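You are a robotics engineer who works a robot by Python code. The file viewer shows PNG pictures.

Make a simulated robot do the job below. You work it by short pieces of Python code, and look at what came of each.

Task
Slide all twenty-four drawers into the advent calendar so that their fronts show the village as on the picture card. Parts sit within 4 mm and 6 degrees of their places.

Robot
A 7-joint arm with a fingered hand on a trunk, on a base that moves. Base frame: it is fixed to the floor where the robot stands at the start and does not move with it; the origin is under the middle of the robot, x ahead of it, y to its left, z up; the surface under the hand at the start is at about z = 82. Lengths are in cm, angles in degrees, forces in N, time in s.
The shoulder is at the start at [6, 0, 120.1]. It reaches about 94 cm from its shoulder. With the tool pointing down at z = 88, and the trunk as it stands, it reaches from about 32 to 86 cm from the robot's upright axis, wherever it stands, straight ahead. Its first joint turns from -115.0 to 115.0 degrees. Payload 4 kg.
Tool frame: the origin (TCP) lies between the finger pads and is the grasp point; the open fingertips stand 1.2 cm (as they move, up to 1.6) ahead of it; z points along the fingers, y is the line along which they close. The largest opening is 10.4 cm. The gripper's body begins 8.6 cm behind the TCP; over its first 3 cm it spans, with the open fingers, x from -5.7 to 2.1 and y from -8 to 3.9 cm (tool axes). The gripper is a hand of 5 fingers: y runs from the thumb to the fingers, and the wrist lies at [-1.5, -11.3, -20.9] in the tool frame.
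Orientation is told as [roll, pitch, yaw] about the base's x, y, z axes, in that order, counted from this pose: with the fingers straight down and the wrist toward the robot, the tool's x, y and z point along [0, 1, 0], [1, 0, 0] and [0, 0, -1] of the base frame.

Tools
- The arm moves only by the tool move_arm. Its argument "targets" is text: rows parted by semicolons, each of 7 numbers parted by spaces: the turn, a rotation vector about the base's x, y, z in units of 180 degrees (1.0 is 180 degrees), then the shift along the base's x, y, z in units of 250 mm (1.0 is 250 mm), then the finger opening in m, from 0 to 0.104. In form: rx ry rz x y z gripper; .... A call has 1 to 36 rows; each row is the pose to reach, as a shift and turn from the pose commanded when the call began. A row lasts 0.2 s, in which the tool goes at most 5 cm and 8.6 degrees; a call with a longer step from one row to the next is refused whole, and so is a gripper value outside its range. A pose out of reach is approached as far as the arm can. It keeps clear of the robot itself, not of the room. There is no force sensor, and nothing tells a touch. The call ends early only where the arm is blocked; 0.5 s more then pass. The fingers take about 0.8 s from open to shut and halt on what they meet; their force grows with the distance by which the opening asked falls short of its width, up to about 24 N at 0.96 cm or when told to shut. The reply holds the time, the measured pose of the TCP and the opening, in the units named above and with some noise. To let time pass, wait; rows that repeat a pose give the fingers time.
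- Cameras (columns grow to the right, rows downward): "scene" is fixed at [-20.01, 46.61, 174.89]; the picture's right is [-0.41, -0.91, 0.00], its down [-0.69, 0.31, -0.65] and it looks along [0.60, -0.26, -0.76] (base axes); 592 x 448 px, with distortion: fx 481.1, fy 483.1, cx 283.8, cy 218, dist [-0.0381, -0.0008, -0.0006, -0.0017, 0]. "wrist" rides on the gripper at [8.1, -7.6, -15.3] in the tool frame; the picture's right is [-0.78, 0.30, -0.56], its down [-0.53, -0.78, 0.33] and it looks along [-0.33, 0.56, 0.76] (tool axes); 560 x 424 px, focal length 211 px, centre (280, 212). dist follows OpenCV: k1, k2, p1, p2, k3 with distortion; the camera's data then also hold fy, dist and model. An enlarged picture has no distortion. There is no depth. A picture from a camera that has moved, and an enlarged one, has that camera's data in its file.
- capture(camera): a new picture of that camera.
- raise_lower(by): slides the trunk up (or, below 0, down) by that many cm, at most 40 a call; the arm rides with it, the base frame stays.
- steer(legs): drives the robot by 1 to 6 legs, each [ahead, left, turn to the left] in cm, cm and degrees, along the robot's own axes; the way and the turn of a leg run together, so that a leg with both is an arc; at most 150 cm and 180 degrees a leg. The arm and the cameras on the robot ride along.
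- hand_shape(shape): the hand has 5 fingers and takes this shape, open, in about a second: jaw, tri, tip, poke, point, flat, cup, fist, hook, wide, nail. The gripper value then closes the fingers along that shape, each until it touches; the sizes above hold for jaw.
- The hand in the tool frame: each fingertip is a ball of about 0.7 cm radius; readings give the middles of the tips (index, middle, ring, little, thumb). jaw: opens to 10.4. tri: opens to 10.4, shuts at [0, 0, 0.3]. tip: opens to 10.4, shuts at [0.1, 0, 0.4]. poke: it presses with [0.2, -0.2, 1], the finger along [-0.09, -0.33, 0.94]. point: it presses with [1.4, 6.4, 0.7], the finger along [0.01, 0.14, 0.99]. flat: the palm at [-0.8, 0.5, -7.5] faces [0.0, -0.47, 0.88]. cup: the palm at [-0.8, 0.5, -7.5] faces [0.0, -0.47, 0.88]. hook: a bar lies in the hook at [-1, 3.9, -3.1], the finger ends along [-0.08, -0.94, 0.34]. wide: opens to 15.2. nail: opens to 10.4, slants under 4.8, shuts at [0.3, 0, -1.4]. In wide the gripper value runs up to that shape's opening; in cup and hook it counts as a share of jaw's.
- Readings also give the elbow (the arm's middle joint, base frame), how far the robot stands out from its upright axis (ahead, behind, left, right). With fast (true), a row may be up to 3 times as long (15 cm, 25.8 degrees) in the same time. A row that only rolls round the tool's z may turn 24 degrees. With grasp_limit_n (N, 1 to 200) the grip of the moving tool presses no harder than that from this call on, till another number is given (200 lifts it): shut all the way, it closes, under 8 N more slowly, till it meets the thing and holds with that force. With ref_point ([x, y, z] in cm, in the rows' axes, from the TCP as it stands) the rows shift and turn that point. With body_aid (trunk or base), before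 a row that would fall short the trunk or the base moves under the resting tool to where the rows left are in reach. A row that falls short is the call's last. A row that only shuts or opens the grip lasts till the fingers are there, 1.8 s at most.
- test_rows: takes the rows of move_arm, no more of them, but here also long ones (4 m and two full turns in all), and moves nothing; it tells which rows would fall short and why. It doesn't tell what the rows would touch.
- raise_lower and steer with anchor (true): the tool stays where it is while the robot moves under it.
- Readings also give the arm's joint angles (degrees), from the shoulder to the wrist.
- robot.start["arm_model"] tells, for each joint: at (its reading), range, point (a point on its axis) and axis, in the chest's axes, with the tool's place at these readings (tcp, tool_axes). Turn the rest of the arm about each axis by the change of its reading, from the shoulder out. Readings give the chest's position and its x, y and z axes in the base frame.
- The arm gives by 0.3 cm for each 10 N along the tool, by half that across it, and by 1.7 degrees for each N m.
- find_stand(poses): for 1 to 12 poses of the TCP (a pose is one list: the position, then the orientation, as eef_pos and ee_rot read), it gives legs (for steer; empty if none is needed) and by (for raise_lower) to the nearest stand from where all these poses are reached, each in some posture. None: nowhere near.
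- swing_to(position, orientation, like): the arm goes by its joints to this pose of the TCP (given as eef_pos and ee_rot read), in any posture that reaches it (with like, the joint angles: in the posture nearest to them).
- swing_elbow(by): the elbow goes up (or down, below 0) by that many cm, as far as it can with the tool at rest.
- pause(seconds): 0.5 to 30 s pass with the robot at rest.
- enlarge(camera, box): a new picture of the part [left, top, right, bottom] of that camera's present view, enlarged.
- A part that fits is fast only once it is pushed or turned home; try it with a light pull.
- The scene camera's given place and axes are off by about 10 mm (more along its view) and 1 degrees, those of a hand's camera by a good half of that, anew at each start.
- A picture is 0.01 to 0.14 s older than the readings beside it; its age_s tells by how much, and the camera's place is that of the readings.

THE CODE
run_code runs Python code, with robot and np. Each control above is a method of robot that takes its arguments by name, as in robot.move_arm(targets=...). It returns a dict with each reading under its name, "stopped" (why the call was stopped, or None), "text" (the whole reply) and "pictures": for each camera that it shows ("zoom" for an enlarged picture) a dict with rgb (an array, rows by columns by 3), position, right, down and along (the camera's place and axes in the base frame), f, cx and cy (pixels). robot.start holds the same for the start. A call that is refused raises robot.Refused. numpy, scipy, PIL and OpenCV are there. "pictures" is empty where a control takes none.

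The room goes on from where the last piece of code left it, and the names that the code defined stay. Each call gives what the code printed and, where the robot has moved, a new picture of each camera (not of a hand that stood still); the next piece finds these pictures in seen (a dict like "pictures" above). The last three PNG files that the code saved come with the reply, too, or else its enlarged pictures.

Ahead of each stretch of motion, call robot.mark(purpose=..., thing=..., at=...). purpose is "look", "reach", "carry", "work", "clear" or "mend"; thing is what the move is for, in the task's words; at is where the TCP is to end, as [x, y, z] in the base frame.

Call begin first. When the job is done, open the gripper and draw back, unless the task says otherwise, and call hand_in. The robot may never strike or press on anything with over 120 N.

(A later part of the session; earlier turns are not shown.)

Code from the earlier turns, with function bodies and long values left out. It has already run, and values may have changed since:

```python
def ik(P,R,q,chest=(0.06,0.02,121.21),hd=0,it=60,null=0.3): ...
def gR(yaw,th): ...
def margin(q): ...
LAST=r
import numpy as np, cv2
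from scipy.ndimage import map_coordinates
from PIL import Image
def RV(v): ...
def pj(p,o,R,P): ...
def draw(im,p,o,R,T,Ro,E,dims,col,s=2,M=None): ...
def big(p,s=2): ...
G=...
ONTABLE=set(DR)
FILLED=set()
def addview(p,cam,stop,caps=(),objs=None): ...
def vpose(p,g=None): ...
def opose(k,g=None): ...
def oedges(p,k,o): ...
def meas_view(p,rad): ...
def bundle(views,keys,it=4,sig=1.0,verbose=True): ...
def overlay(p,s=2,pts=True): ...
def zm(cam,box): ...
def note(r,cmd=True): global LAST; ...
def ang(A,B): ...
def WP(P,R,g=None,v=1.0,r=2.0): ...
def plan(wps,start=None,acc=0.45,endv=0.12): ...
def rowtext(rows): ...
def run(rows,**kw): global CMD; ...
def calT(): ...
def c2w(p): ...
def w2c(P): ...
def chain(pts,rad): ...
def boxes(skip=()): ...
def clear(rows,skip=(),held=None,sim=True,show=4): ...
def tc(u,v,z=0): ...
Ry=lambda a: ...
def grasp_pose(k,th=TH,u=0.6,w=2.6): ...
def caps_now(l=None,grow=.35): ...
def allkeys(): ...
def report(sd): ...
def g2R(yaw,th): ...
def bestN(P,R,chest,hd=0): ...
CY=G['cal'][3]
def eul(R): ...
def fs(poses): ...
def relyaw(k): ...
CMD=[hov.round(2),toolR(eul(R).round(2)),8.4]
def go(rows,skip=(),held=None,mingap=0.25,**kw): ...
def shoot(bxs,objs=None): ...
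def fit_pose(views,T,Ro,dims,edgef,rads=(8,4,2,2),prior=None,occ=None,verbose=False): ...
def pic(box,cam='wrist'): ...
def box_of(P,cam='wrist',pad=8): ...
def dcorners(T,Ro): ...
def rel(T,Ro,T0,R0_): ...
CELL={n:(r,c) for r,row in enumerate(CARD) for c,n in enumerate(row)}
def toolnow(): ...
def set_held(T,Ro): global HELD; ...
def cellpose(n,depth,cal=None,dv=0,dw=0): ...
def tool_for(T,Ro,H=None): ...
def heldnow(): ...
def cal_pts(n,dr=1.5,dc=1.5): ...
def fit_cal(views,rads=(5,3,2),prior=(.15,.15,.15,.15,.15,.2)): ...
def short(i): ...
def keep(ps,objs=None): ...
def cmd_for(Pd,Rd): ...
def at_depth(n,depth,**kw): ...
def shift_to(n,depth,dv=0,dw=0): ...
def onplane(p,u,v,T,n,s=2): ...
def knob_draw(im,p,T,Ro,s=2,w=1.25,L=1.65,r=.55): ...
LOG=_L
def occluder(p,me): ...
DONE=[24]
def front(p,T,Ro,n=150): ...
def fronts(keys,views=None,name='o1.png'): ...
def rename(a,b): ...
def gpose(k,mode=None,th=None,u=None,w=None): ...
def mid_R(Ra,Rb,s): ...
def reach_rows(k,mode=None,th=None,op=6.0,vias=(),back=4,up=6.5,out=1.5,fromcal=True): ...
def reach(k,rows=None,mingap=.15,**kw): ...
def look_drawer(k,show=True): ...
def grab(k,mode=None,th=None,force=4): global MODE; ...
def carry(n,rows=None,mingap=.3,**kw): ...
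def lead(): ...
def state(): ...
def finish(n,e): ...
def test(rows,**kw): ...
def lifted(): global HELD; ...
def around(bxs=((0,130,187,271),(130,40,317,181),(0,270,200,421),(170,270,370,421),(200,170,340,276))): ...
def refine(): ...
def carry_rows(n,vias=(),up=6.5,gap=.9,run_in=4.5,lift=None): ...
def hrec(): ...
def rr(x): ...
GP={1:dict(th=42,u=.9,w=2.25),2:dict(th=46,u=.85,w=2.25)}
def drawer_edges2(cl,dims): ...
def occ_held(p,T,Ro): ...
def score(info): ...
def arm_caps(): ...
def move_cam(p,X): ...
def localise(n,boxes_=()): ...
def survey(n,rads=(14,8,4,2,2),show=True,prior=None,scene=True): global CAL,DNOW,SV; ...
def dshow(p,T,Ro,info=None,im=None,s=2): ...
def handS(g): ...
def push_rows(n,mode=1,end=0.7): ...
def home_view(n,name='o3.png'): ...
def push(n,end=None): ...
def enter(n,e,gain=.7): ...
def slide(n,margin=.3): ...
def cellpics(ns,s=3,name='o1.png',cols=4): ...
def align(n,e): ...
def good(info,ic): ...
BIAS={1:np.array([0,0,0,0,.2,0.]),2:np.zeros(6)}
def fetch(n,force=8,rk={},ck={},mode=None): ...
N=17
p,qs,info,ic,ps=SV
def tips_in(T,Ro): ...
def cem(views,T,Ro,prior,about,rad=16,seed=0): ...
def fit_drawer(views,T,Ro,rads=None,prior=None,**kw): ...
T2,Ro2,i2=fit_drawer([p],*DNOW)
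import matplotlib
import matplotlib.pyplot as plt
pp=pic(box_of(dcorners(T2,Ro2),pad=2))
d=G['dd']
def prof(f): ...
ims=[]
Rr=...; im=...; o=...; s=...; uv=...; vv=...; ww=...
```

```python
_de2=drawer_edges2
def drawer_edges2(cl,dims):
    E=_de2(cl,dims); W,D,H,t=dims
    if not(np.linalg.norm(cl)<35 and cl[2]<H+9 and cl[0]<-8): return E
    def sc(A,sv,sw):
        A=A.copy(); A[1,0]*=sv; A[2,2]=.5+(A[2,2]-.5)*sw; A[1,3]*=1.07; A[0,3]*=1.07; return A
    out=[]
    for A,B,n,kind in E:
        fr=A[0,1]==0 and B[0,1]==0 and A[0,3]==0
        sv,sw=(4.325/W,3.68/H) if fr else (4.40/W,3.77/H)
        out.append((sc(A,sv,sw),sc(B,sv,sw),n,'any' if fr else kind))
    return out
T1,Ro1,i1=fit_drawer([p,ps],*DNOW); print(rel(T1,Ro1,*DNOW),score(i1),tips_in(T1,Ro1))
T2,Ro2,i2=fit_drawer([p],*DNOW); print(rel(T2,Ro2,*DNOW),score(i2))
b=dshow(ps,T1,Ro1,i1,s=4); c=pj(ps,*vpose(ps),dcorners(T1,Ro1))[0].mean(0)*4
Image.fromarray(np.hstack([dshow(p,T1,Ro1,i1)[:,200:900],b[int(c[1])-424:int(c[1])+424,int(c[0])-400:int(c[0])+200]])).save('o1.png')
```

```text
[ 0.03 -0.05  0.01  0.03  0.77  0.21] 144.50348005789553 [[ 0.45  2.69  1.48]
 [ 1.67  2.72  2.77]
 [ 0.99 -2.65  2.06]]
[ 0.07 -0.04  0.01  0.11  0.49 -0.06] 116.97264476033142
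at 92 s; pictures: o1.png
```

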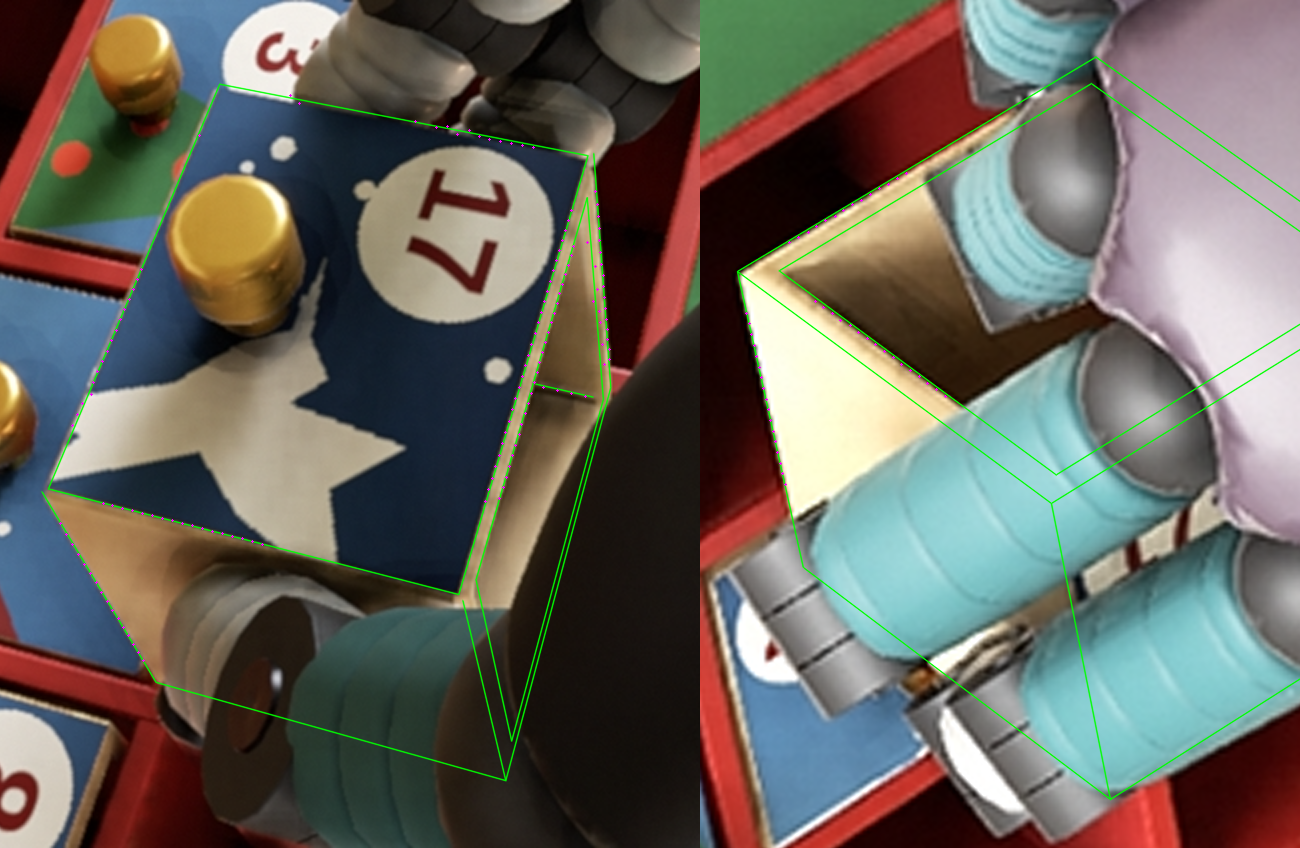

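```python
set_held(T1,Ro1)
def grab(k,mode=None,th=None,force=8):
    global MODE
    T,Ro,info=look_drawer(k); assert info['inl']>.6 and info['n']>40
    MODE=mode or (2 if relyaw(k)<-45 else 1); g=GP[MODE]; Pt,Rt=toolnow(); e=np.array([g['u'],0,g['w']])-(Pt-T)@Ro; print('grasp offset',e)
    assert np.abs(e).max()<.7
    e[1]=0 if abs(e[1])<.2 else e[1]; e*=(np.linalg.norm(e)>.15); P=CMD[0]+Ro@e; H0=((T-Pt-Ro@e*.8)@Rt,Rt.T@Ro)
    run([(P,CMD[1],min(CMD[2],5.3)),(P,CMD[1],0.0)],grasp_limit_n=force); ONTABLE.discard(k)
    p=pic(box_of(dcorners(T,Ro),pad=12)); Pt,Rt=toolnow(); T,Ro=Pt+Rt@H0[0],Rt@H0[1]; tp=tips_in(T,Ro); T=T+Ro[:,1]*((tp[0,1]+tp[1,1])/4+tp[2,1]/2)
    T1,Ro1,info=fit_drawer([p],T,Ro,prior=(.15,.1,.1,.8,.8,2)); set_held(T1,Ro1)
    l=LOG[-1]; print('closed',l['g'],rel(T1,Ro1,T,Ro),info['n'],info['inl'],'tips',tips_in(T1,Ro1).round(2).tolist())
    Image.fromarray(dshow(p,T1,Ro1,info,s=1)).save('o2.png'); assert 3.5<l['g']<4.6
def look_drawer(k,show=True):
    T0,Ro0,d=opose(k); p=pic(box_of(dcorners(T0,Ro0),pad=12)); T,Ro,info=fit_drawer([p],T0,Ro0,prior=(.15,.15,.12,.3,.3,1.5))
    print('drawer',k,'against model',rel(T,Ro,T0,Ro0),info['n'],info['inl'])
    if show: Image.fromarray(dshow(p,T,Ro,info,s=1)).save('o2.png')
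    return T,Ro,info
e,info,ic=survey(N); finish(N,e)
```

```text
cell [-1.25 -0.36  0.08  0.13  0.8  -1.17] | slip [-0.02  0.05  0.11 -0.07 -0.05 -0.09] n [142, 47] 0.88 | cal [-0.02  0.03  0.13] 0.07 0.83
cell [-0.23 -0.06  0.04  0.09  0.87 -0.9 ] | slip [-0.04 -0.01  0.01  0.01  0.11  0.3 ] n [148, 42] 0.88 | cal [-0.05  0.13 -0.  ] 0.05 0.85
cell [ 0.42  0.   -0.05  0.35  0.79 -1.07] | slip [ 0.1   0.03 -0.02  0.19 -0.1  -0.16] n [144, 16] 0.86 | cal [0.08 0.02 0.19] 0.06 0.83
cell [ 2.08 -0.1  -0.   -0.05  0.44 -1.28] | slip [-0.01 -0.02  0.   -0.32 -0.34 -0.25] n [121, 5] 0.9 | cal [0.01 0.06 0.02] 0.09 0.82
9 rows; gaps [('cal', 0.0, 8, [-1, 3, 0]), ('gable2', 0.7, 0, [-1, 4, 0]), ('gable', 0.7, 8, [-1, 4, 0]), ('knob03', 1.9, 8, [0, -3, 0])] margin 53 err 0.0 [-4, 54, 14, 81, -105, -35, 2]
home: cal [-0.08  0.02  0.08] 0.83 tips [[-2.23, 0.21, 1.32], [-0.96, 0.38, 2.52], [-1.87, -6.55, 1.92]]
t 98.2 err [-0.29  0.24  0.14] [ 0.15 -0.02  0.17] g 5.28 q [4, 55, 27, 84, -114, -28, 3]
at 98 s; pictures: scene, wrist, o1.png, o3.png
```

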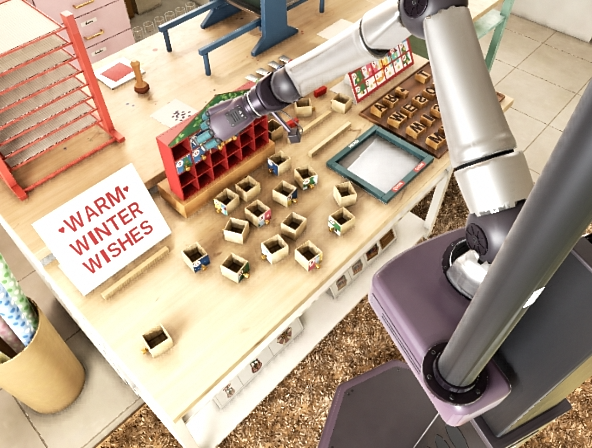

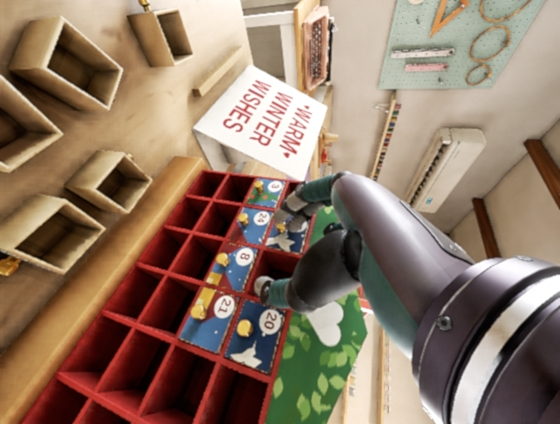

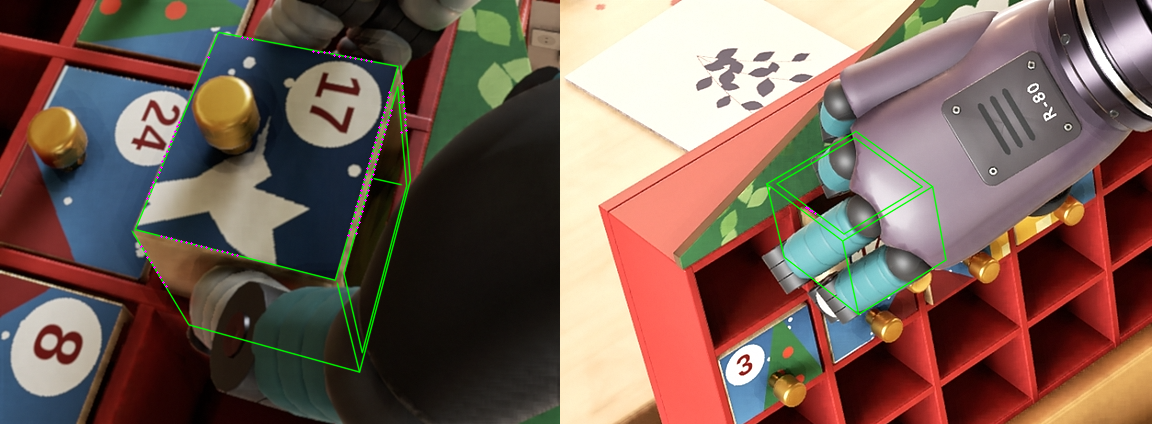

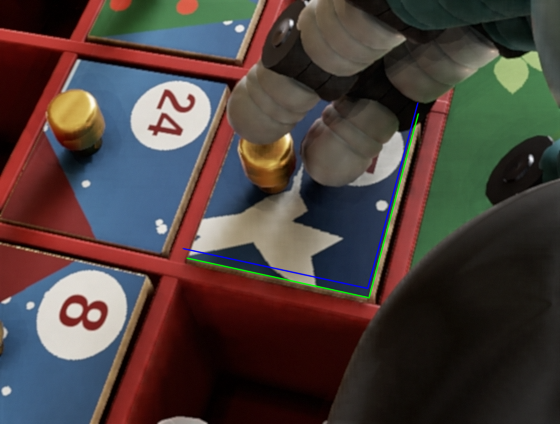

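```python
def simpath(rows,q,chest,hd=0.1):
    Q=[];err=0
    for P,R,g in rows:
        q,e,ps=ik(P,R,q,chest,hd,it=14,null=0.1); Q.append(q); err=max(err,e)
    Q=np.array(Q); return Q,err
def simjob(k,n,mode,start,q,chest,hd=0.1,th=None):
    P,R,Ro=gpose(k,mode,th); U=calT()[1][:,0]; T,_,_=opose(k); H=((T-P)@R,R.T@Ro); Pt,Rt=tool_for(*cellpose(n,-.9),H)
    r1=plan([WP(start[0]-4*U+[0,0,1],start[1],6),WP(P+Ro@[-1.5,0,6.5],R,6,r=3),WP(P,R,6)],start=start); r2=plan([WP(P+[0,0,6.5],R,0,r=3),WP(Pt-4.5*U,Rt,0,r=3),WP(Pt+5*U,Rt,0)],start=(P,R,0))
    Q1,e1=simpath(r1,q,chest,hd); Q2,e2=simpath(r2,Q1[-1],chest,hd); Q=np.r_[Q1,Q2]
    print(k,'err',round(max(e1,e2),2),'margin',round(min(margin(a) for a in Q)),'j6max',Q[:,5].max().round(),'step',np.abs(np.diff(Q,axis=0)).max().round(),Q1[-1].round().astype(int).tolist(),Q2[-1].round().astype(int).tolist())
    return (r2[-1][0],r2[-1][1],5.2),Q2[-1]
for cz in (121.2,115.2):
    st=tuple(CMD); q=ik(CMD[0],CMD[1],LAST['joint angles'],(0,0,cz))[0]; print(cz)
    for k,n,m in [(4,4,2),(14,14,2),(22,22,2),(5,5,1),(13,13,1),(11,11,1),(19,19,1),('U3',16,1)]:
        s2,q2=simjob(k,n,m,st,q,(0,0,cz))
        if not(k==4 and cz>120): st,q=s2,q2
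```

```text
121.2
4 err 2.55 margin 0 j6max -7.0 step 43.0 [-80, 108, 8, 2, 120, -97, -124] [-10, 72, 2, 68, -92, -43, -9]
14 err 0.0 margin 36 j6max -31.0 step 20.0 [-65, 70, -10, 95, 110, -51, -81] [-12, 76, -19, 61, -84, -60, -5]
22 err 0.0 margin 26 j6max -41.0 step 13.0 [-46, 68, -10, 120, 65, -50, -47] [-26, 71, -7, 71, -75, -41, -11]
5 err 2.93 margin 0 j6max -12.0 step 9.0 [-112, 94, -46, 120, -137, -12, -38] [-72, 99, -81, 72, -123, -34, -74]
13 err 4.8 margin 0 j6max -17.0 step 11.0 [-112, 99, -57, 103, -133, -18, -53] [-77, 103, -88, 62, -125, -47, -62]
11 err 0.0 margin 8 j6max -46.0 step 9.0 [-101, 118, -90, 70, -117, -61, -43] [-77, 102, -101, 66, -114, -56, -73]
19 err 16.91 margin 0 j6max -32.0 step 27.0 [-19, 155, -147, 100, 49, -99, -172] [-62, 110, -109, 79, -82, -53, -103]
U3 err 46.6 margin 0 j6max -45.0 step 18.0 [10, 116, -147, 11, 9, -115, -172] [-58, 118, -105, 76, -76, -45, -104]
115.2
4 err 0.0 margin 0 j6max 93.0 step 27.0 [-92, 102, -84, 23, 34, 90, 46] [-30, 69, -32, 72, -72, -61, -1]
14 err 0.0 margin 3 j6max 43.0 step 17.0 [-108, 99, -72, 100, 48, 39, 12] [-19, 71, -32, 65, -78, -68, 0]
22 err 0.0 margin 22 j6max -20.0 step 18.0 [-71, 66, -36, 126, 67, -26, -38] [-32, 64, -16, 74, -76, -46, -3]
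5 err 4.43 margin 0 j6max -13.0 step 9.0 [-112, 85, -51, 127, -143, -13, -41] [-72, 93, -82, 74, -124, -36, -79]
13 err 6.34 margin 0 j6max -18.0 step 11.0 [-112, 90, -61, 108, -135, -18, -59] [-78, 97, -90, 65, -126, -49, -67]
11 err 0.0 margin 7 j6max -49.0 step 9.0 [-103, 114, -92, 76, -117, -63, -50] [-77, 97, -104, 66, -115, -59, -77]
19 err 10.96 margin 0 j6max -34.0 step 26.0 [-19, 155, -147, 105, 47, -105, -172] [-61, 106, -114, 79, -83, -58, -106]
U3 err 44.69 margin 0 j6max -51.0 step 17.0 [11, 113, -147, 13, 19, -115, -172] [-57, 115, -111, 79, -74, -51, -107]
at 98 s; pictures: none, as the robot has not moved
```

```python
N=4; P,R,Ro=gpose(N); U=calT()[1][:,0]; hov=P+Ro@[-.4,0,10.5]
rows=plan([WP(CMD[0]-4.5*U,CMD[1],CMD[2],r=3),WP(hov,R,6.0)])
robot.mark(purpose='reach',thing='drawer 4',at=P.round(1).tolist()); go(rows); state()
def trunk(by,**kw):
    r=robot.raise_lower(by=by,**kw)
    if not kw.get('anchor'): CMD[0]=CMD[0]+[0,0,by]
    note(r); state(); assert not r['stopped'],r['text']
trunk(-7); print(LAST['text']); cellpics([17,8,20,21])
```

```text
15 rows; gaps [('knob01', 0.6, 0, [-1, 3, 0]), ('cal', 1.7, 0, [-1, 3, 0]), ('gable', 2.1, 0, [-1, 3, 0]), ('gable2', 2.1, 0, [-1, 3, 0])] margin 18 err 0.0 [-77, 86, 14, 28, 115, -97, -117]
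t 103.0 err [0.01 0.04 0.13] [-0.01 -0.1   0.04] g 5.9 q [-81, 87, 0, 23, 129, -95, -121]
t 104.4 err [-0.1   0.05  0.17] [-0.01 -0.1   0.04] g 5.9 q [-81, 87, -2, 23, 131, -95, -121]
t: 104.4
eef_pos: [30.99, 56.11, 87.87]
ee_rot: [-46.0, -0.1, 13.0]
gripper_width: 5.9
shape: tri
fingertips: [[0.91, 3.62, 0.39], [-0.86, 3.72, 0.33], [-2.5, -0.7, -5.47], [-3.7, -0.79, -6.15], [-0.04, -3.72, 0.34]]
joint angles: [-81.2, 87.1, -1.8, 23.4, 130.7, -94.9, -121.0]
elbow: [11.29, 34.25, 114.96]
trunk travel left (down, up): [-71.1, 27.9]
robot x, y, heading: [0.32, 0.03, 0.1]
stands out: [37.5, 27.6, 72.9, 27.6]
chest position: [-0.03, 0.34, 114.19]
chest axes: [[1.0, 0.0, -0.0005], [0.0, 1.0, -0.0031], [0.0005, 0.0031, 1.0]]
at 104 s; pictures: scene, wrist, o1.png
```

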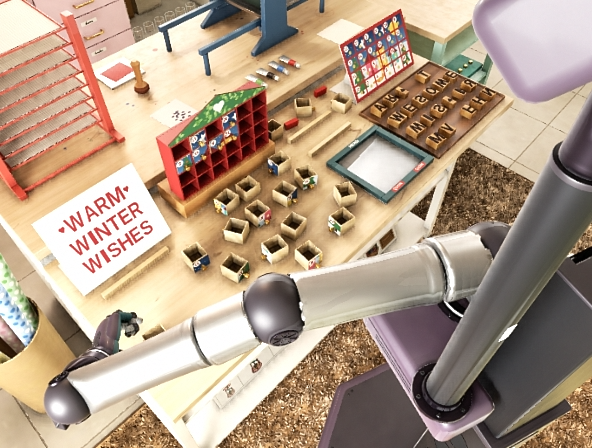

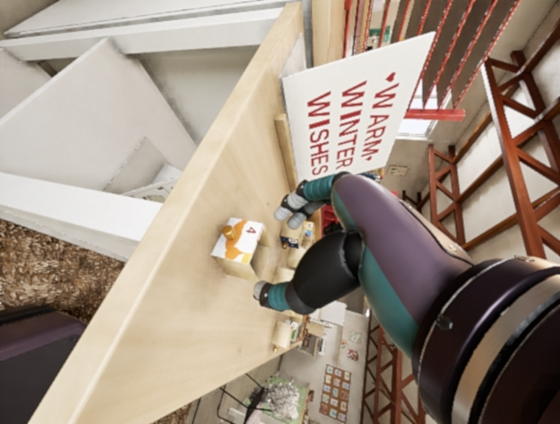

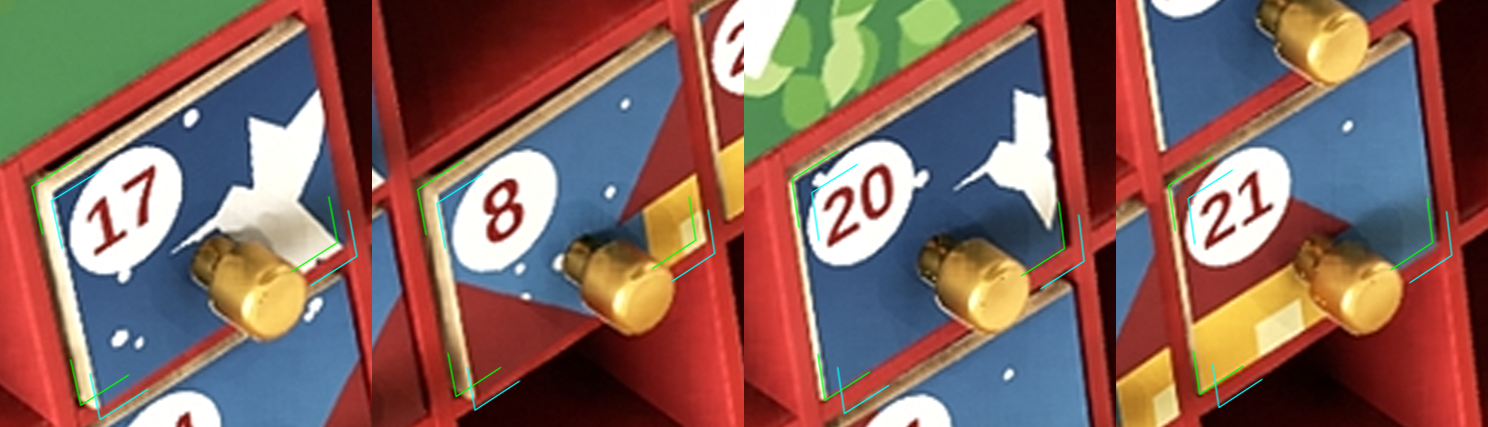

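```python
def push(n,end=None):
    rows=push_rows(n,MODE,end or (.68 if MODE==1 else .58)); robot.mark(purpose='work',thing='drawer %s'%n,at=rows[-1][0].round(1).tolist()); go(rows,mingap=-.3)
    home_view(n); FILLED.add(CELL[n]); DONE.append(n); state()
P,R,Ro=gpose(N); go(plan([WP(P,R,6.0,v=.4)])); state(); grab(N)
test(carry_rows(N),held=HELD)
```

```text
3 rows; gaps [('table', 0.6, 2, [1, 4, 0]), (4, 0.8, 1, [0, -4, 0]), ('k4', 2.5, 2, [1, 4, 0]), ('bar3', 11.6, 2, [-1, 6, -4])] margin 21 err 0.0 [-78, 89, 10, 27, 119, -94, -116]
t 105.6 err [ 0.01 -0.12  0.11] [-0.13 -0.18  0.04] g 5.9 q [-81, 91, -1, 21, 130, -94, -119]
drawer 4 against model [-0.09 -0.07  0.14 -0.19 -0.06 -0.76] 164 0.9
grasp offset [-0.1  -0.05 -0.13]
closed 3.97 [ 0.04 -0.09  0.1  -0.53 -0.04 -0.12] 132 0.92 tips [[0.51, 2.85, 1.3], [1.72, 2.83, 2.5], [1.14, -2.7, 1.95]]
17 rows; gaps [('plinth', 0.6, 16, [-1, -2, 4]), ('cal', 0.9, 16, [-1, 0, 4]), ('table', 1.7, 0, [2, 2, 1]), (12, 1.8, 15, [2, 2, 1])] margin 21 err 0.0 [4, 60, 20, 85, -105, -34, -10]
    every row is in reach
at 107 s; pictures: scene, wrist, o2.png
```

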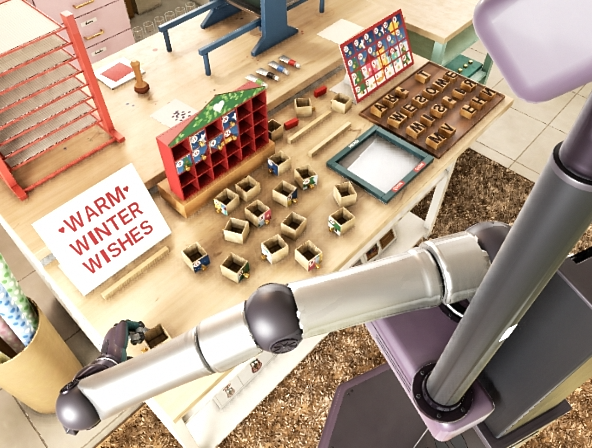

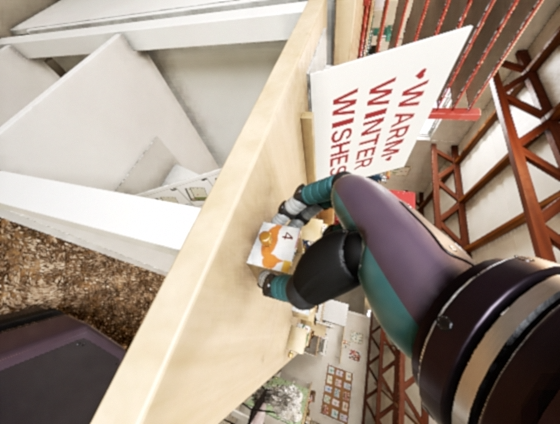

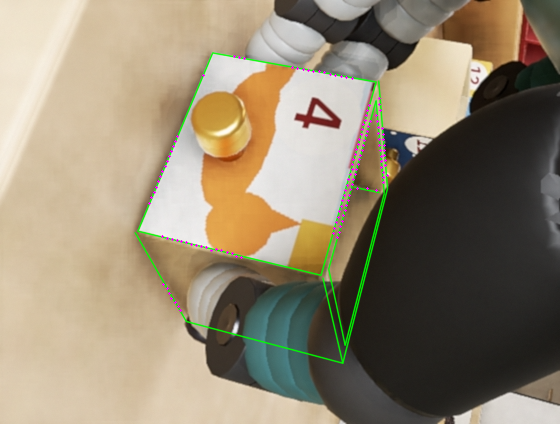

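```python
e,info,ic=carry(N,up=7.5); state(); assert good(info,ic); finish(N,e)
```

```text
18 rows; gaps [('plinth', 0.6, 17, [-1, -2, 4]), ('cal', 0.9, 17, [-1, 0, 4]), ('table', 1.6, 0, [2, 2, 1]), (12, 1.8, 16, [2, 2, 1])] margin 21 err 0.0 [5, 60, 22, 85, -106, -33, -9]
cell [-0.79  0.17  0.13  0.39  1.45  1.41] | slip [0.03 0.06 0.02 0.3  1.23 1.48] n [134, 64] 0.92 | cal [0.06 0.02 0.09] 0.05 0.75
t 111.5 err [-0.05 -0.01  0.05] [ 0.08  0.1  -0.08] g 3.83 q [-6, 57, 6, 87, -92, -42, -14]
cell [-0.14  0.04 -0.    0.46  1.39  1.41] | slip [ 0.   -0.    0.    0.09  0.02 -0.03] n [141, 61] 0.9 | cal [-0.04  0.    0.2 ] 0.04 0.8
cell [ 0.56 -0.01  0.01  0.43  0.85  1.58] | slip [ 0.08  0.02 -0.02  0.04 -0.48  0.19] n [134, 22] 0.93 | cal [-0.02 -0.02  0.08] 0.03 0.79
cell [ 2.08  0.07 -0.13  0.36  0.98  1.2 ] | slip [-0.01 -0.01  0.   -0.11  0.05 -0.39] n [119, 12] 0.95 | cal [-0.05 -0.02  0.1 ] 0.05 0.7
9 rows; gaps [('cal', -0.2, 8, [-1, 3, 0]), ('knob12', 0.4, 0, [-4, 1, -5]), ('knob13', 0.6, 8, [-4, 0, -5]), ('plinth', 0.7, 8, [1, 3, 0])] margin 66 err 0.0 [-9, 62, -2, 75, -95, -49, -5]
home: cal [0.03 0.17 0.12] 0.78 tips [[-1.95, 0.17, 1.26], [-0.79, 0.36, 2.67], [-1.29, -6.49, 1.94]]
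t 117.2 err [-0.29  0.06  0.28] [0.28 0.01 0.32] g 5.37 q [-6, 61, 3, 77, -98, -47, -7]
at 117 s; pictures: scene, wrist, o1.png, o3.png
```

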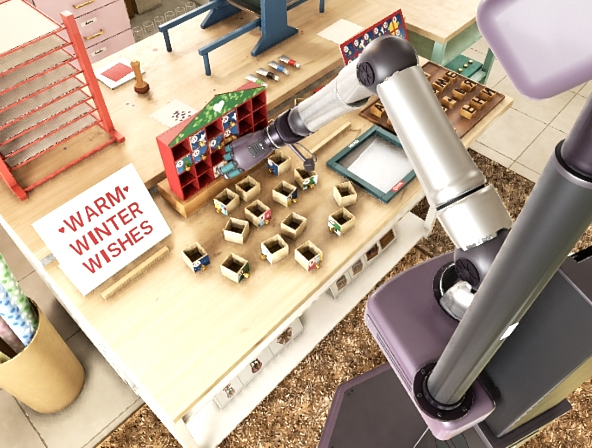

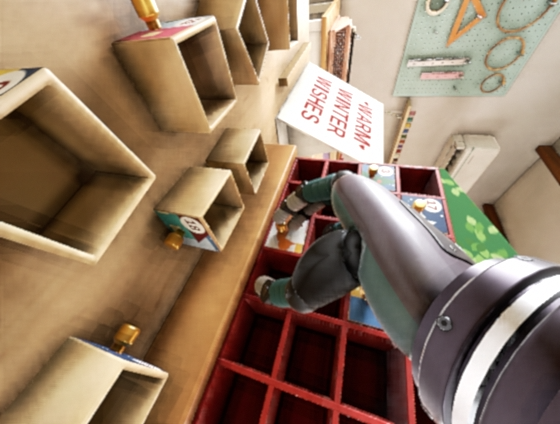

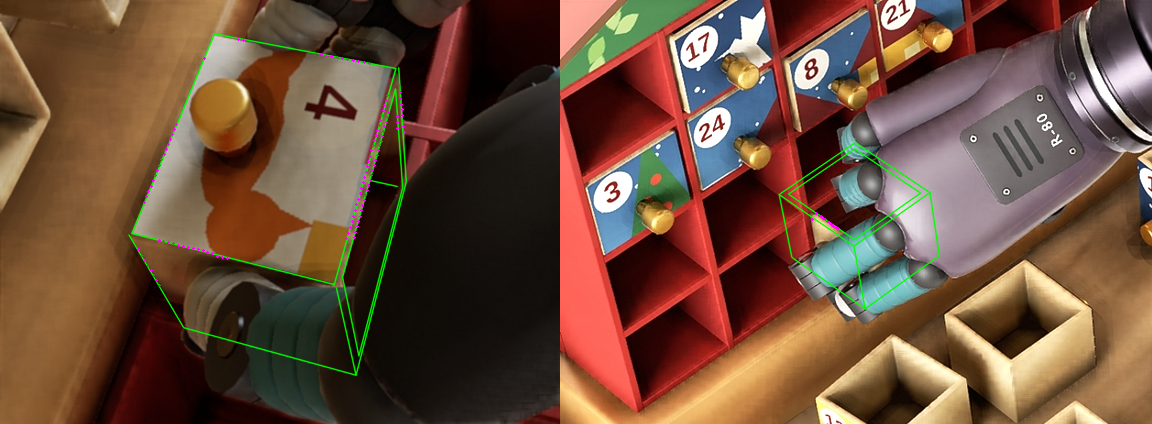

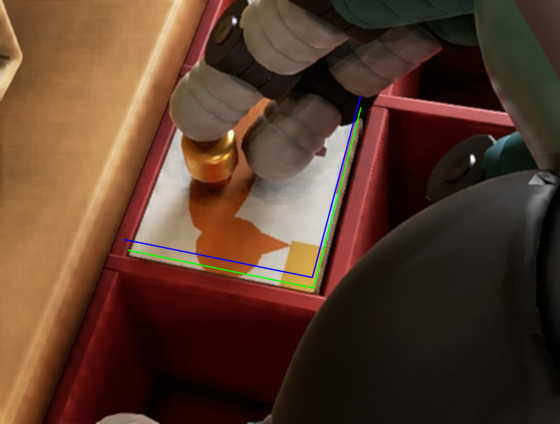

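```python
N=14; e=fetch(N,ck=dict(up=7.5)); finish(N,e)
```

```text
18 rows; gaps [('table', 0.6, 17, [1, 4, 0]), (2, 0.7, 17, [1, 5, -4]), (14, 0.8, 16, [0, -4, 0]), ('knob32', 0.8, 0, [-1, 3, 0])] margin 35 err 0.0 [-59, 58, -3, 102, 106, -57, -84]
t 121.4 err [-0.   -0.05  0.09] [-0.12 -0.08  0.18] g 6.02 q [-67, 59, -12, 100, 113, -52, -88]
drawer 14 against model [ 0.09 -0.08  0.13 -0.17 -0.11 -0.64] 154 0.97
grasp offset [-0.11 -0.09 -0.08]
closed 3.93 [-0.07 -0.07  0.05 -0.18  0.3  -0.52] 128 0.95 tips [[0.68, 2.8, 1.44], [1.78, 2.78, 2.64], [1.31, -2.65, 2.06]]
18 rows; gaps [('plinth', 0.6, 17, [-1, 2, 4]), ('cal', 0.9, 17, [-1, -2, 4]), ('table', 1.6, 0, [-1, 2, 4]), (5, 1.7, 0, [-1, -2, 4])] margin 31 err 0.0 [-2, 60, -3, 78, -98, -54, -8]
cell [-0.85  0.27  0.13 -0.12  1.46  0.81] | slip [ 0.03  0.04  0.03 -0.16  1.22  0.91] n [160, 61] 0.95 | cal [-0.06 -0.04  0.03] 0.09 0.89
t 127.6 err [-0.02  0.    0.14] [-0.03  0.14 -0.14] g 3.9 q [-5, 59, -7, 80, -94, -56, -10]
cell [-0.39 -0.08 -0.05 -0.14  1.32  0.71] | slip [-0.   -0.    0.    0.01 -0.02 -0.04] n [152, 58] 0.96 | cal [-0.02  0.04  0.13] 0.07 0.88
cell [ 0.56 -0.04 -0.07  0.04  1.73  1.02] | slip [0.02 0.02 0.   0.14 0.45 0.28] n [156, 17] 0.98 | cal [-0.03  0.18  0.1 ] 0.08 0.88
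cell [ 2.06  0.03 -0.06 -0.15  1.33  0.48] | slip [-0.   -0.02 -0.01 -0.14 -0.46 -0.57] n [128, 9] 0.96 | cal [0.05 0.02 0.17] 0.08 0.84
9 rows; gaps [('cal', -0.1, 8, [-1, 3, 0]), ('plinth', 0.7, 8, [1, 3, 0]), ('knob13', 2.0, 0, [-4, 2, -5]), (18, 2.4, 2, [1, 3, 0])] margin 53 err 0.0 [-5, 67, -13, 66, -95, -62, -3]
home: cal [-0.    0.02  0.06] 0.85 tips [[-1.94, 0.22, 1.2], [-0.77, 0.41, 2.47], [-1.33, -6.51, 1.96]]
t 133.5 err [-0.16  0.1   0.21] [ 0.17 -0.05  0.46] g 5.34 q [-3, 65, -9, 69, -97, -60, -4]
at 133 s; pictures: scene, wrist, o2.png, o1.png, o3.png
```

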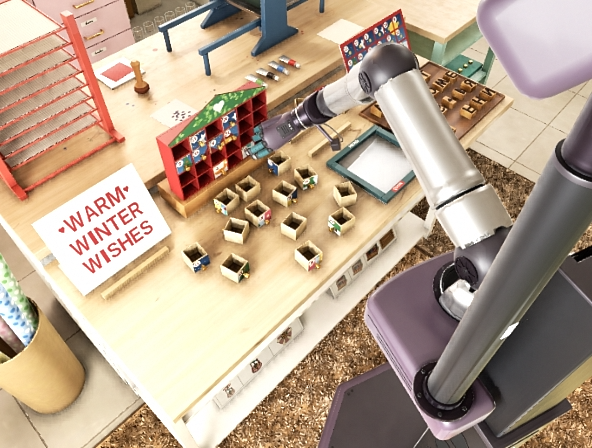

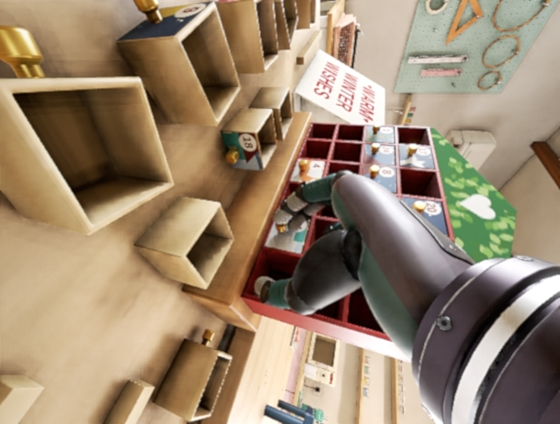

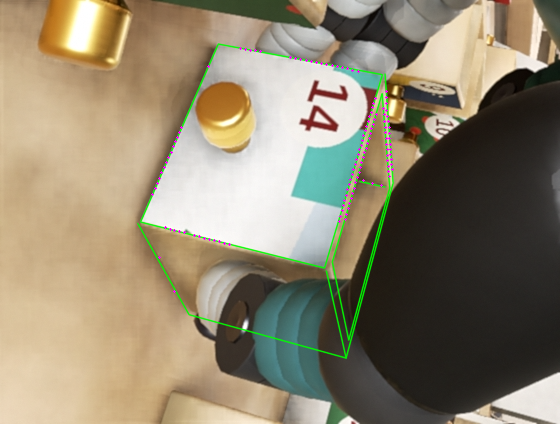

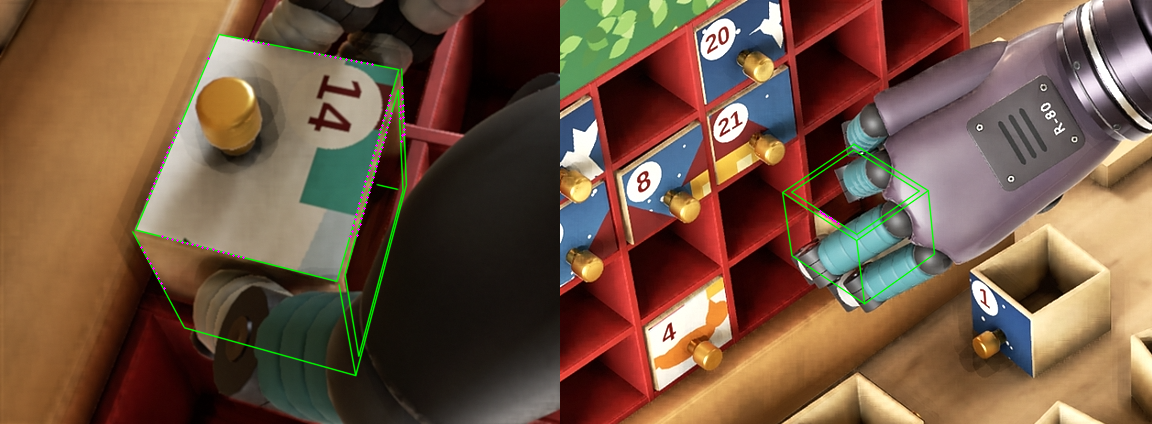

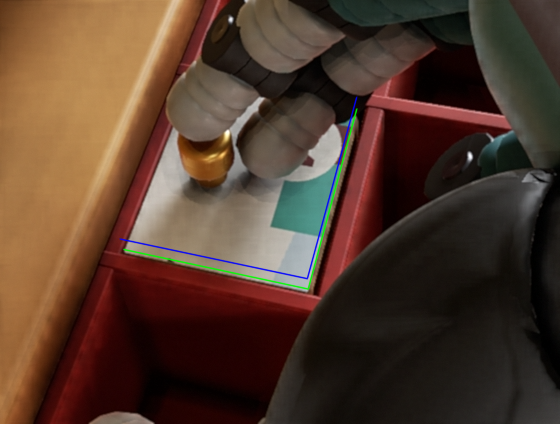

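```python
BIAS[2]=np.array([.03,.05,.02,0,1.0,.9])
N=22; e=fetch(N,ck=dict(up=7.5)); finish(N,e)
```

```text
18 rows; gaps [('table', 0.6, 17, [1, 4, 0]), (19, 0.6, 17, [1, 4, -5]), (22, 0.8, 16, [0, -4, 0]), ('knob34', 0.8, 0, [-1, 3, 0])] margin 21 err 0.0 [-48, 55, -13, 127, 68, -46, -54]
t 137.6 err [0.04 0.02 0.17] [ 0.02  0.1  -0.04] g 5.8 q [-51, 55, -15, 126, 70, -45, -54]
drawer 22 against model [ 0.03  0.03  0.1  -0.13 -0.2  -0.25] 143 0.95
grasp offset [ 0.1  -0.13 -0.17]
closed 4.1 [-0.03 -0.03  0.06  0.23 -0.46 -0.04] 124 0.98 tips [[0.55, 2.74, 1.4], [1.74, 2.84, 2.61], [1.16, -2.71, 1.97]]
17 rows; gaps [('plinth', 0.6, 16, [-1, -2, 4]), ('cal', 0.9, 16, [-4, 2, 2]), ('table', 1.6, 0, [-1, -2, 4]), (19, 1.9, 0, [1, 5, -4])] margin 20 err 0.0 [-18, 56, 5, 88, -78, -35, -18]
cell [-0.87  0.06  0.12 -0.02 -1.11 -0.65] | slip [-0.07 -0.08 -0.07 -0.14 -1.01 -0.51] n [124, 56] 0.89 | cal [0.03 0.1  0.07] 0.04 0.84
t 143.8 err [-0.01  0.14  0.01] [ 0.02 -0.13  0.01] g 3.81 q [-18, 55, 6, 90, -75, -35, -22]
cell [-0.3  -0.01  0.01 -0.05 -0.93 -0.6 ] | slip [ 0.01  0.01 -0.    0.02 -0.04  0.01] n [124, 52] 0.94 | cal [0.02 0.06 0.05] 0.02 0.83
cell [ 0.45 -0.07  0.05 -0.01 -1.07 -0.58] | slip [ 0.02  0.01 -0.    0.1   0.02 -0.01] n [132, 19] 0.96 | cal [0.06 0.09 0.11] 0.06 0.73
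cell [ 2.01 -0.1  -0.01 -0.16 -0.89 -1.  ] | slip [-0.02 -0.02 -0.   -0.18 -0.01 -0.36] n [117, 10] 0.94 | cal [ 0.05 -0.05  0.02] 0.03 0.65
9 rows; gaps [('cal', -0.2, 8, [-1, 3, 0]), ('knob10', 0.3, 0, [-4, 1, -5]), ('knob11', 0.6, 8, [-4, 0, -5]), ('plinth', 0.8, 8, [1, 3, 0])] margin 63 err 0.0 [-18, 60, 1, 80, -85, -39, -10]
home: cal [-0.01  0.02  0.12] 0.62 tips [[-2.03, 0.21, 1.25], [-0.76, 0.41, 2.59], [-1.58, -6.58, 1.95]]
t 149.6 err [-0.44  0.19  0.15] [ 0.42 -0.03  0.41] g 5.3 q [-16, 59, 3, 82, -84, -38, -12]
at 150 s; pictures: scene, wrist, o2.png, o1.png, o3.png
```

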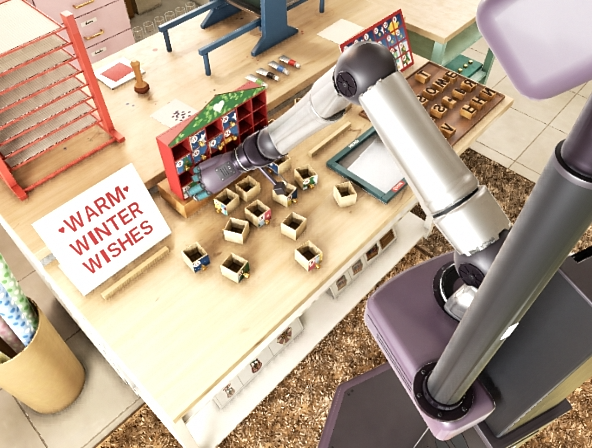

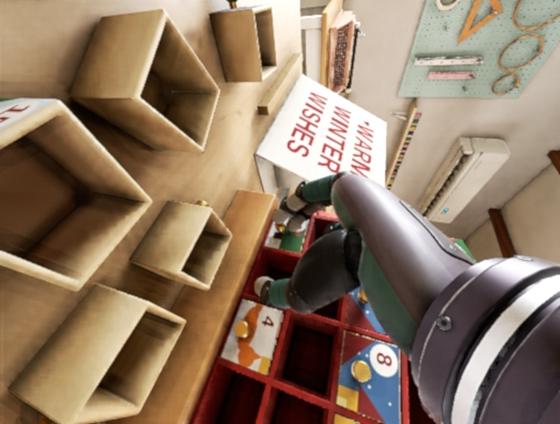

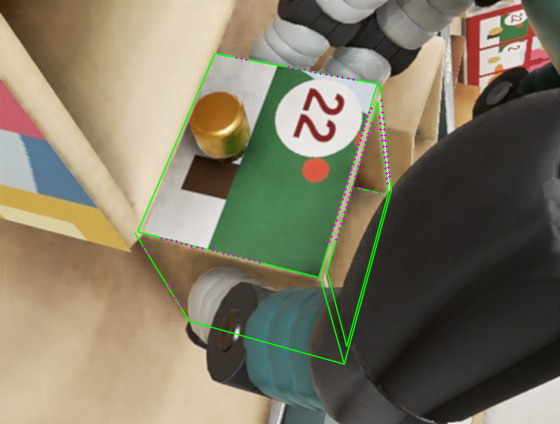

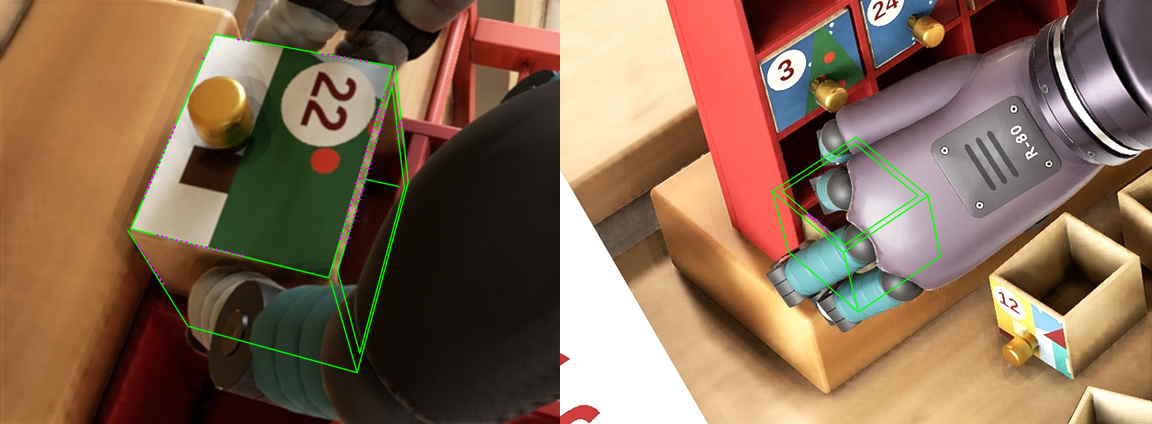

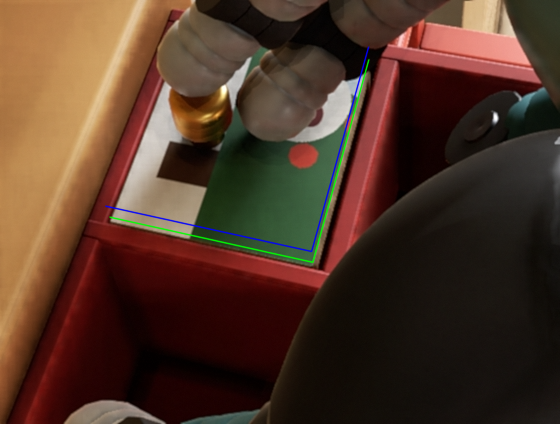

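```python
BIAS[2]=np.array([.0,.02,.0,0,.4,.4])
def gaps(k,mode=1,th=None,op=6.0,dv=0):
    P_,R_,Ro_=gpose(k,mode,th); P_=P_+Ro_@[0,dv,0]; o=clear([(P_,R_,op),(P_+Ro_@[-.5,0,2],R_,op)],skip=(k,),sim=False,show=0)[0]
    return [(n,round(float(v[0]),1),v[2]) for n,v in o if v[0]<1.0 and n!='table']
for k in (5,13,11,19,15,9,10,'U3',6): print(k,round(relyaw(k)),gaps(k),'| narrow',gaps(k,op=5.3),[(round(a[0]),a[1].round().astype(int).tolist()) for a in bestN(*gpose(k,1)[:2],LAST['chest position'])[:1]])
cellpics([22,4,14,17])
```

```text
5 -6 [] | narrow [] [(24, [-51, 56, 8, 128, 87, -61, 61])]
13 12 [] | narrow [] [(43, [-55, 58, 11, 109, 84, -60, 39])]
11 -5 [(13, -0.6, [-3, 2, -5])] | narrow [(13, -0.6, [-3, 2, -5])] [(41, [-52, 69, 18, 77, 102, -74, 20])]
19 99 [(9, -0.0, [-1, 6, -4])] | narrow [(9, -0.0, [-1, 5, -4])] [(46, [-12, 61, -21, 106, -79, -67, 78])]
15 0 [(19, -1.5, [-4, 2, -5]), (2, -0.2, [0, -4, -1])] | narrow [(19, -1.5, [-4, 2, -5]), (2, 0.1, [0, -4, -1])] [(48, [-41, 59, 1, 104, 82, -50, 35])]
9 8 [(10, -0.1, [1, 5, -2]), ('k10', 0.8, [-1, 5, -2])] | narrow [(10, 0.1, [1, 4, -2]), ('k10', 1.0, [-1, 5, -2])] [(40, [-26, 57, -1, 112, 50, -46, 46])]
10 -18 [(9, 0.0, [0, -4, -3]), ('U3', 0.9, [-3, 2, -6])] | narrow [(9, 0.2, [0, -4, -3]), ('U3', 0.9, [-3, 2, -6])] [(51, [-25, 60, -3, 101, 85, -46, 32])]
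U3 153 [('frame', 0.6, [0, -4, -1])] | narrow [('frame', 0.8, [0, -4, -1])] [(15, [40, 103, 85, 51, 132, -100, 123])]
6 51 [('U5', -0.2, [-4, 2, -7]), ('kU5', 0.9, [-4, 2, -5]), ('bar1', 0.9, [-4, 0, -5])] | narrow [('U5', -0.2, [-4, 2, -7]), ('kU5', 0.9, [-4, 2, -5]), ('bar1', 0.9, [-4, 0, -5])] []
at 150 s; pictures: o1.png
```

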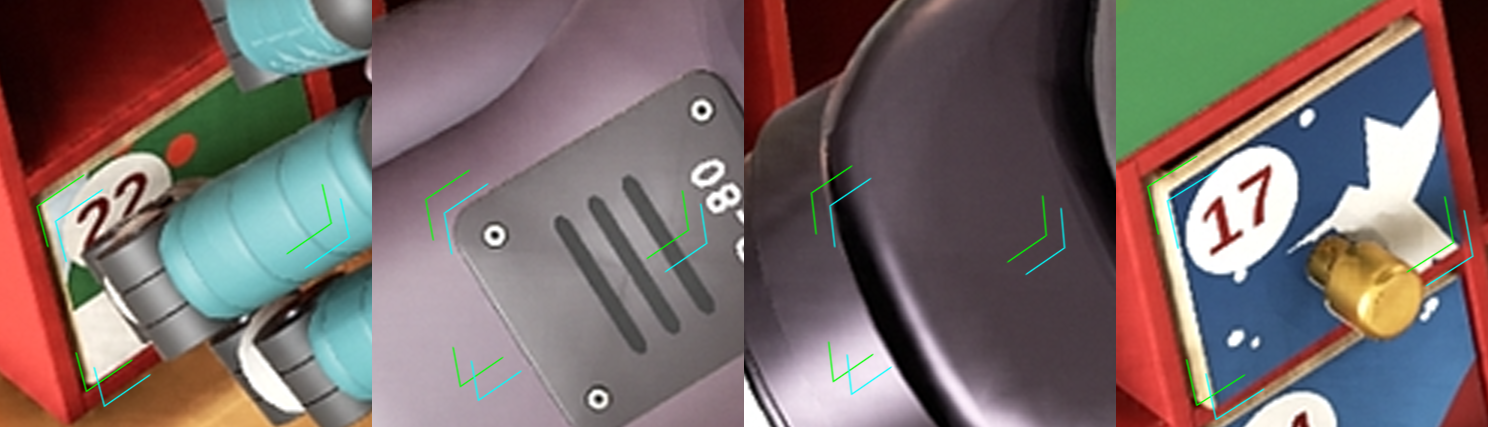

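```python
def setgp(th,mode=1):
    s,c=np.sin(np.radians(th)),np.cos(np.radians(th)); GP[mode]=dict(th=th,u=.5+.9*c-.42*s,w=1.94+.42*c)
for th in (42,36,30): setgp(th); print(th,GP[1],gaps(19,op=5.8))
setgp(32); N=19
rows=reach_rows(N,op=5.8); test(rows)
q=simpath(rows,np.array(LAST['joint angles']),LAST['chest position'])[0]; print(q[::3].round())
P,R,Ro=gpose(N); T=opose(N)[0]; H=((T-P)@R,R.T@Ro); Pt,Rt=tool_for(*cellpose(N,-.9),H); U=calT()[1][:,0]
for via in ([],[WP(c2w([-19,-2,12]),gR(CY+40,32),0,r=6)]):
    r2=plan([WP(P+[0,0,6.5],R,0,r=3)]+via+[WP(Pt-4.5*U,Rt,0,r=3),WP(Pt,Rt,0)],start=(P,R,0)); Q,er=simpath(r2,q[-1],LAST['chest position']); print(er,Q[::2].round())
    print(robot.test_rows(targets=rowtext(rows[1::2]+r2))['text'].split('\nfing')[0])
```

```text
42 {'th': 42, 'u': np.float64(0.8877954882589343), 'w': np.float64(2.2521208267005055)} [(9, -0.0, [-1, 6, -4])]
36 {'th': 36, 'u': np.float64(0.981245488974614), 'w': np.float64(2.279787137637478)} [(9, 0.4, [-1, 6, -4])]
30 {'th': 30, 'u': np.float64(1.069422863405995), 'w': np.float64(2.303730669589464)} [(9, 0.9, [-1, 5, -3])]
18 rows; gaps [(19, 0.7, 16, [0, -4, 0]), (9, 0.7, 17, [-1, 5, -3]), ('table', 0.7, 17, [-1, 4, 0]), ('knob30', 0.9, 0, [-1, 3, 0])] margin 41 err 0.0 [1, 54, -2, 110, -82, -45, 68]
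    every row is in reach
[[-16.  57.   3.  84. -85. -38. -12.]
 [-13.  50.   3.  96. -81. -38.   0.]
 [ -9.  47.   3. 101. -82. -38.  22.]
 [ -5.  45.   1. 106. -85. -40.  44.]
 [ -1.  44.  -1. 110. -90. -43.  67.]
 [  1.  49.  -2. 111. -87. -45.  74.]]
4.5531598466568455e-14 [[  1.  51.  -2. 111. -84. -44.  71.]
 [ -0.  41.  -2. 115. -83. -41.  79.]
 [ -3.  37.  -1. 118. -65. -32.  78.]
 [-10.  33.  -4. 119. -42. -25.  73.]
 [-25.  32. -15. 118. -16. -17.  68.]
 [-47.  36. -35. 113.   8.  -7.  66.]
 [-64.  47. -56. 105.  23.   9.  75.]
 [-68.  60. -68.  93.  27.  28.  88.]
 [-64.  63. -68.  85.  28.  32.  90.]]
every row is in reach
4.635576669436108e-14 [[  1.  51.  -2. 111. -84. -44.  71.]
 [ -0.  41.  -2. 116. -81. -40.  77.]
 [ -3.  38.  -1. 122. -58. -34.  70.]
 [-13.  35.  -5. 125. -30. -30.  63.]
 [-28.  34. -13. 125.  -2. -26.  58.]
 [-47.  36. -30. 119.  26. -14.  51.]
 [-70.  52. -61. 108.  48.   9.  54.]
 [-71.  69. -78.  93.  48.  33.  74.]
 [-67.  72. -78.  85.  47.  37.  78.]]
every row is in reach
at 150 s; pictures: scene, wrist
```

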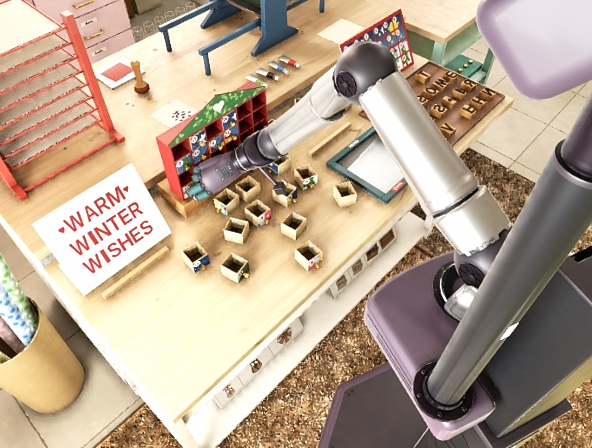

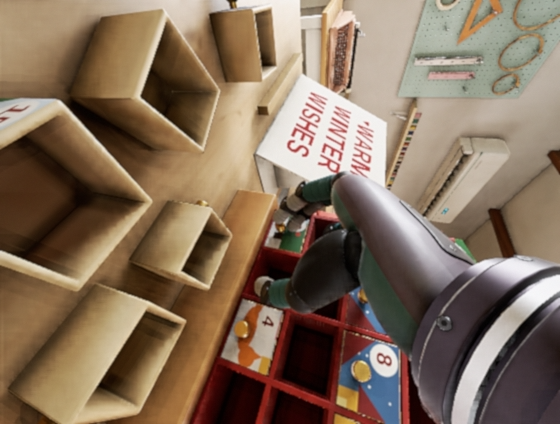

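```python
def flat(R,a):
    """tip the hand so that its wrist axis is `a` degrees flatter"""
    f=R@[0,.6,.8]; ax=np.cross(f,[0,0,1]); return RV(ax/np.linalg.norm(ax)*a)@R
for dz in (0,7):
  for fl in (0,12,22):
    via=[WP(c2w([-21,-2,13]),flat(gR(CY+50,32),fl),0,r=8)]
    r2=plan(([WP(P+[0,0,6.5],R,0,r=3)] if dz==0 else [])+via+[WP(Pt-4.5*U,Rt,0,r=3),WP(Pt,Rt,0)],start=(P+[0,0,dz],R,0)); Q,er=simpath(r2,q[-1],np.array(LAST['chest position'])+[0,0,dz]); print(dz,fl,len(r2),Q[:,5].max().round(),Q[:,2].min().round(),Q[-1].round())
```

```text
0 0 17 36.0 -76.0 [-66.  70. -76.  85.  43.  36.  80.]
0 12 17 -17.0 -31.0 [-32.  42. -10.  85. 124. -41. -35.]
0 22 17 -32.0 -3.0 [-22.  42.   4.  85. 114. -47. -30.]
7 0 15 36.0 -80.0 [-67.  83. -80.  85.  62.  36.  74.]
7 12 16 -31.0 -7.0 [-25.  49.   0.  85. 109. -42. -21.]
7 22 16 -44.0 -1.0 [-14.  50.  17.  85.  98. -50. -18.]
at 150 s; pictures: none, as the robot has not moved
```

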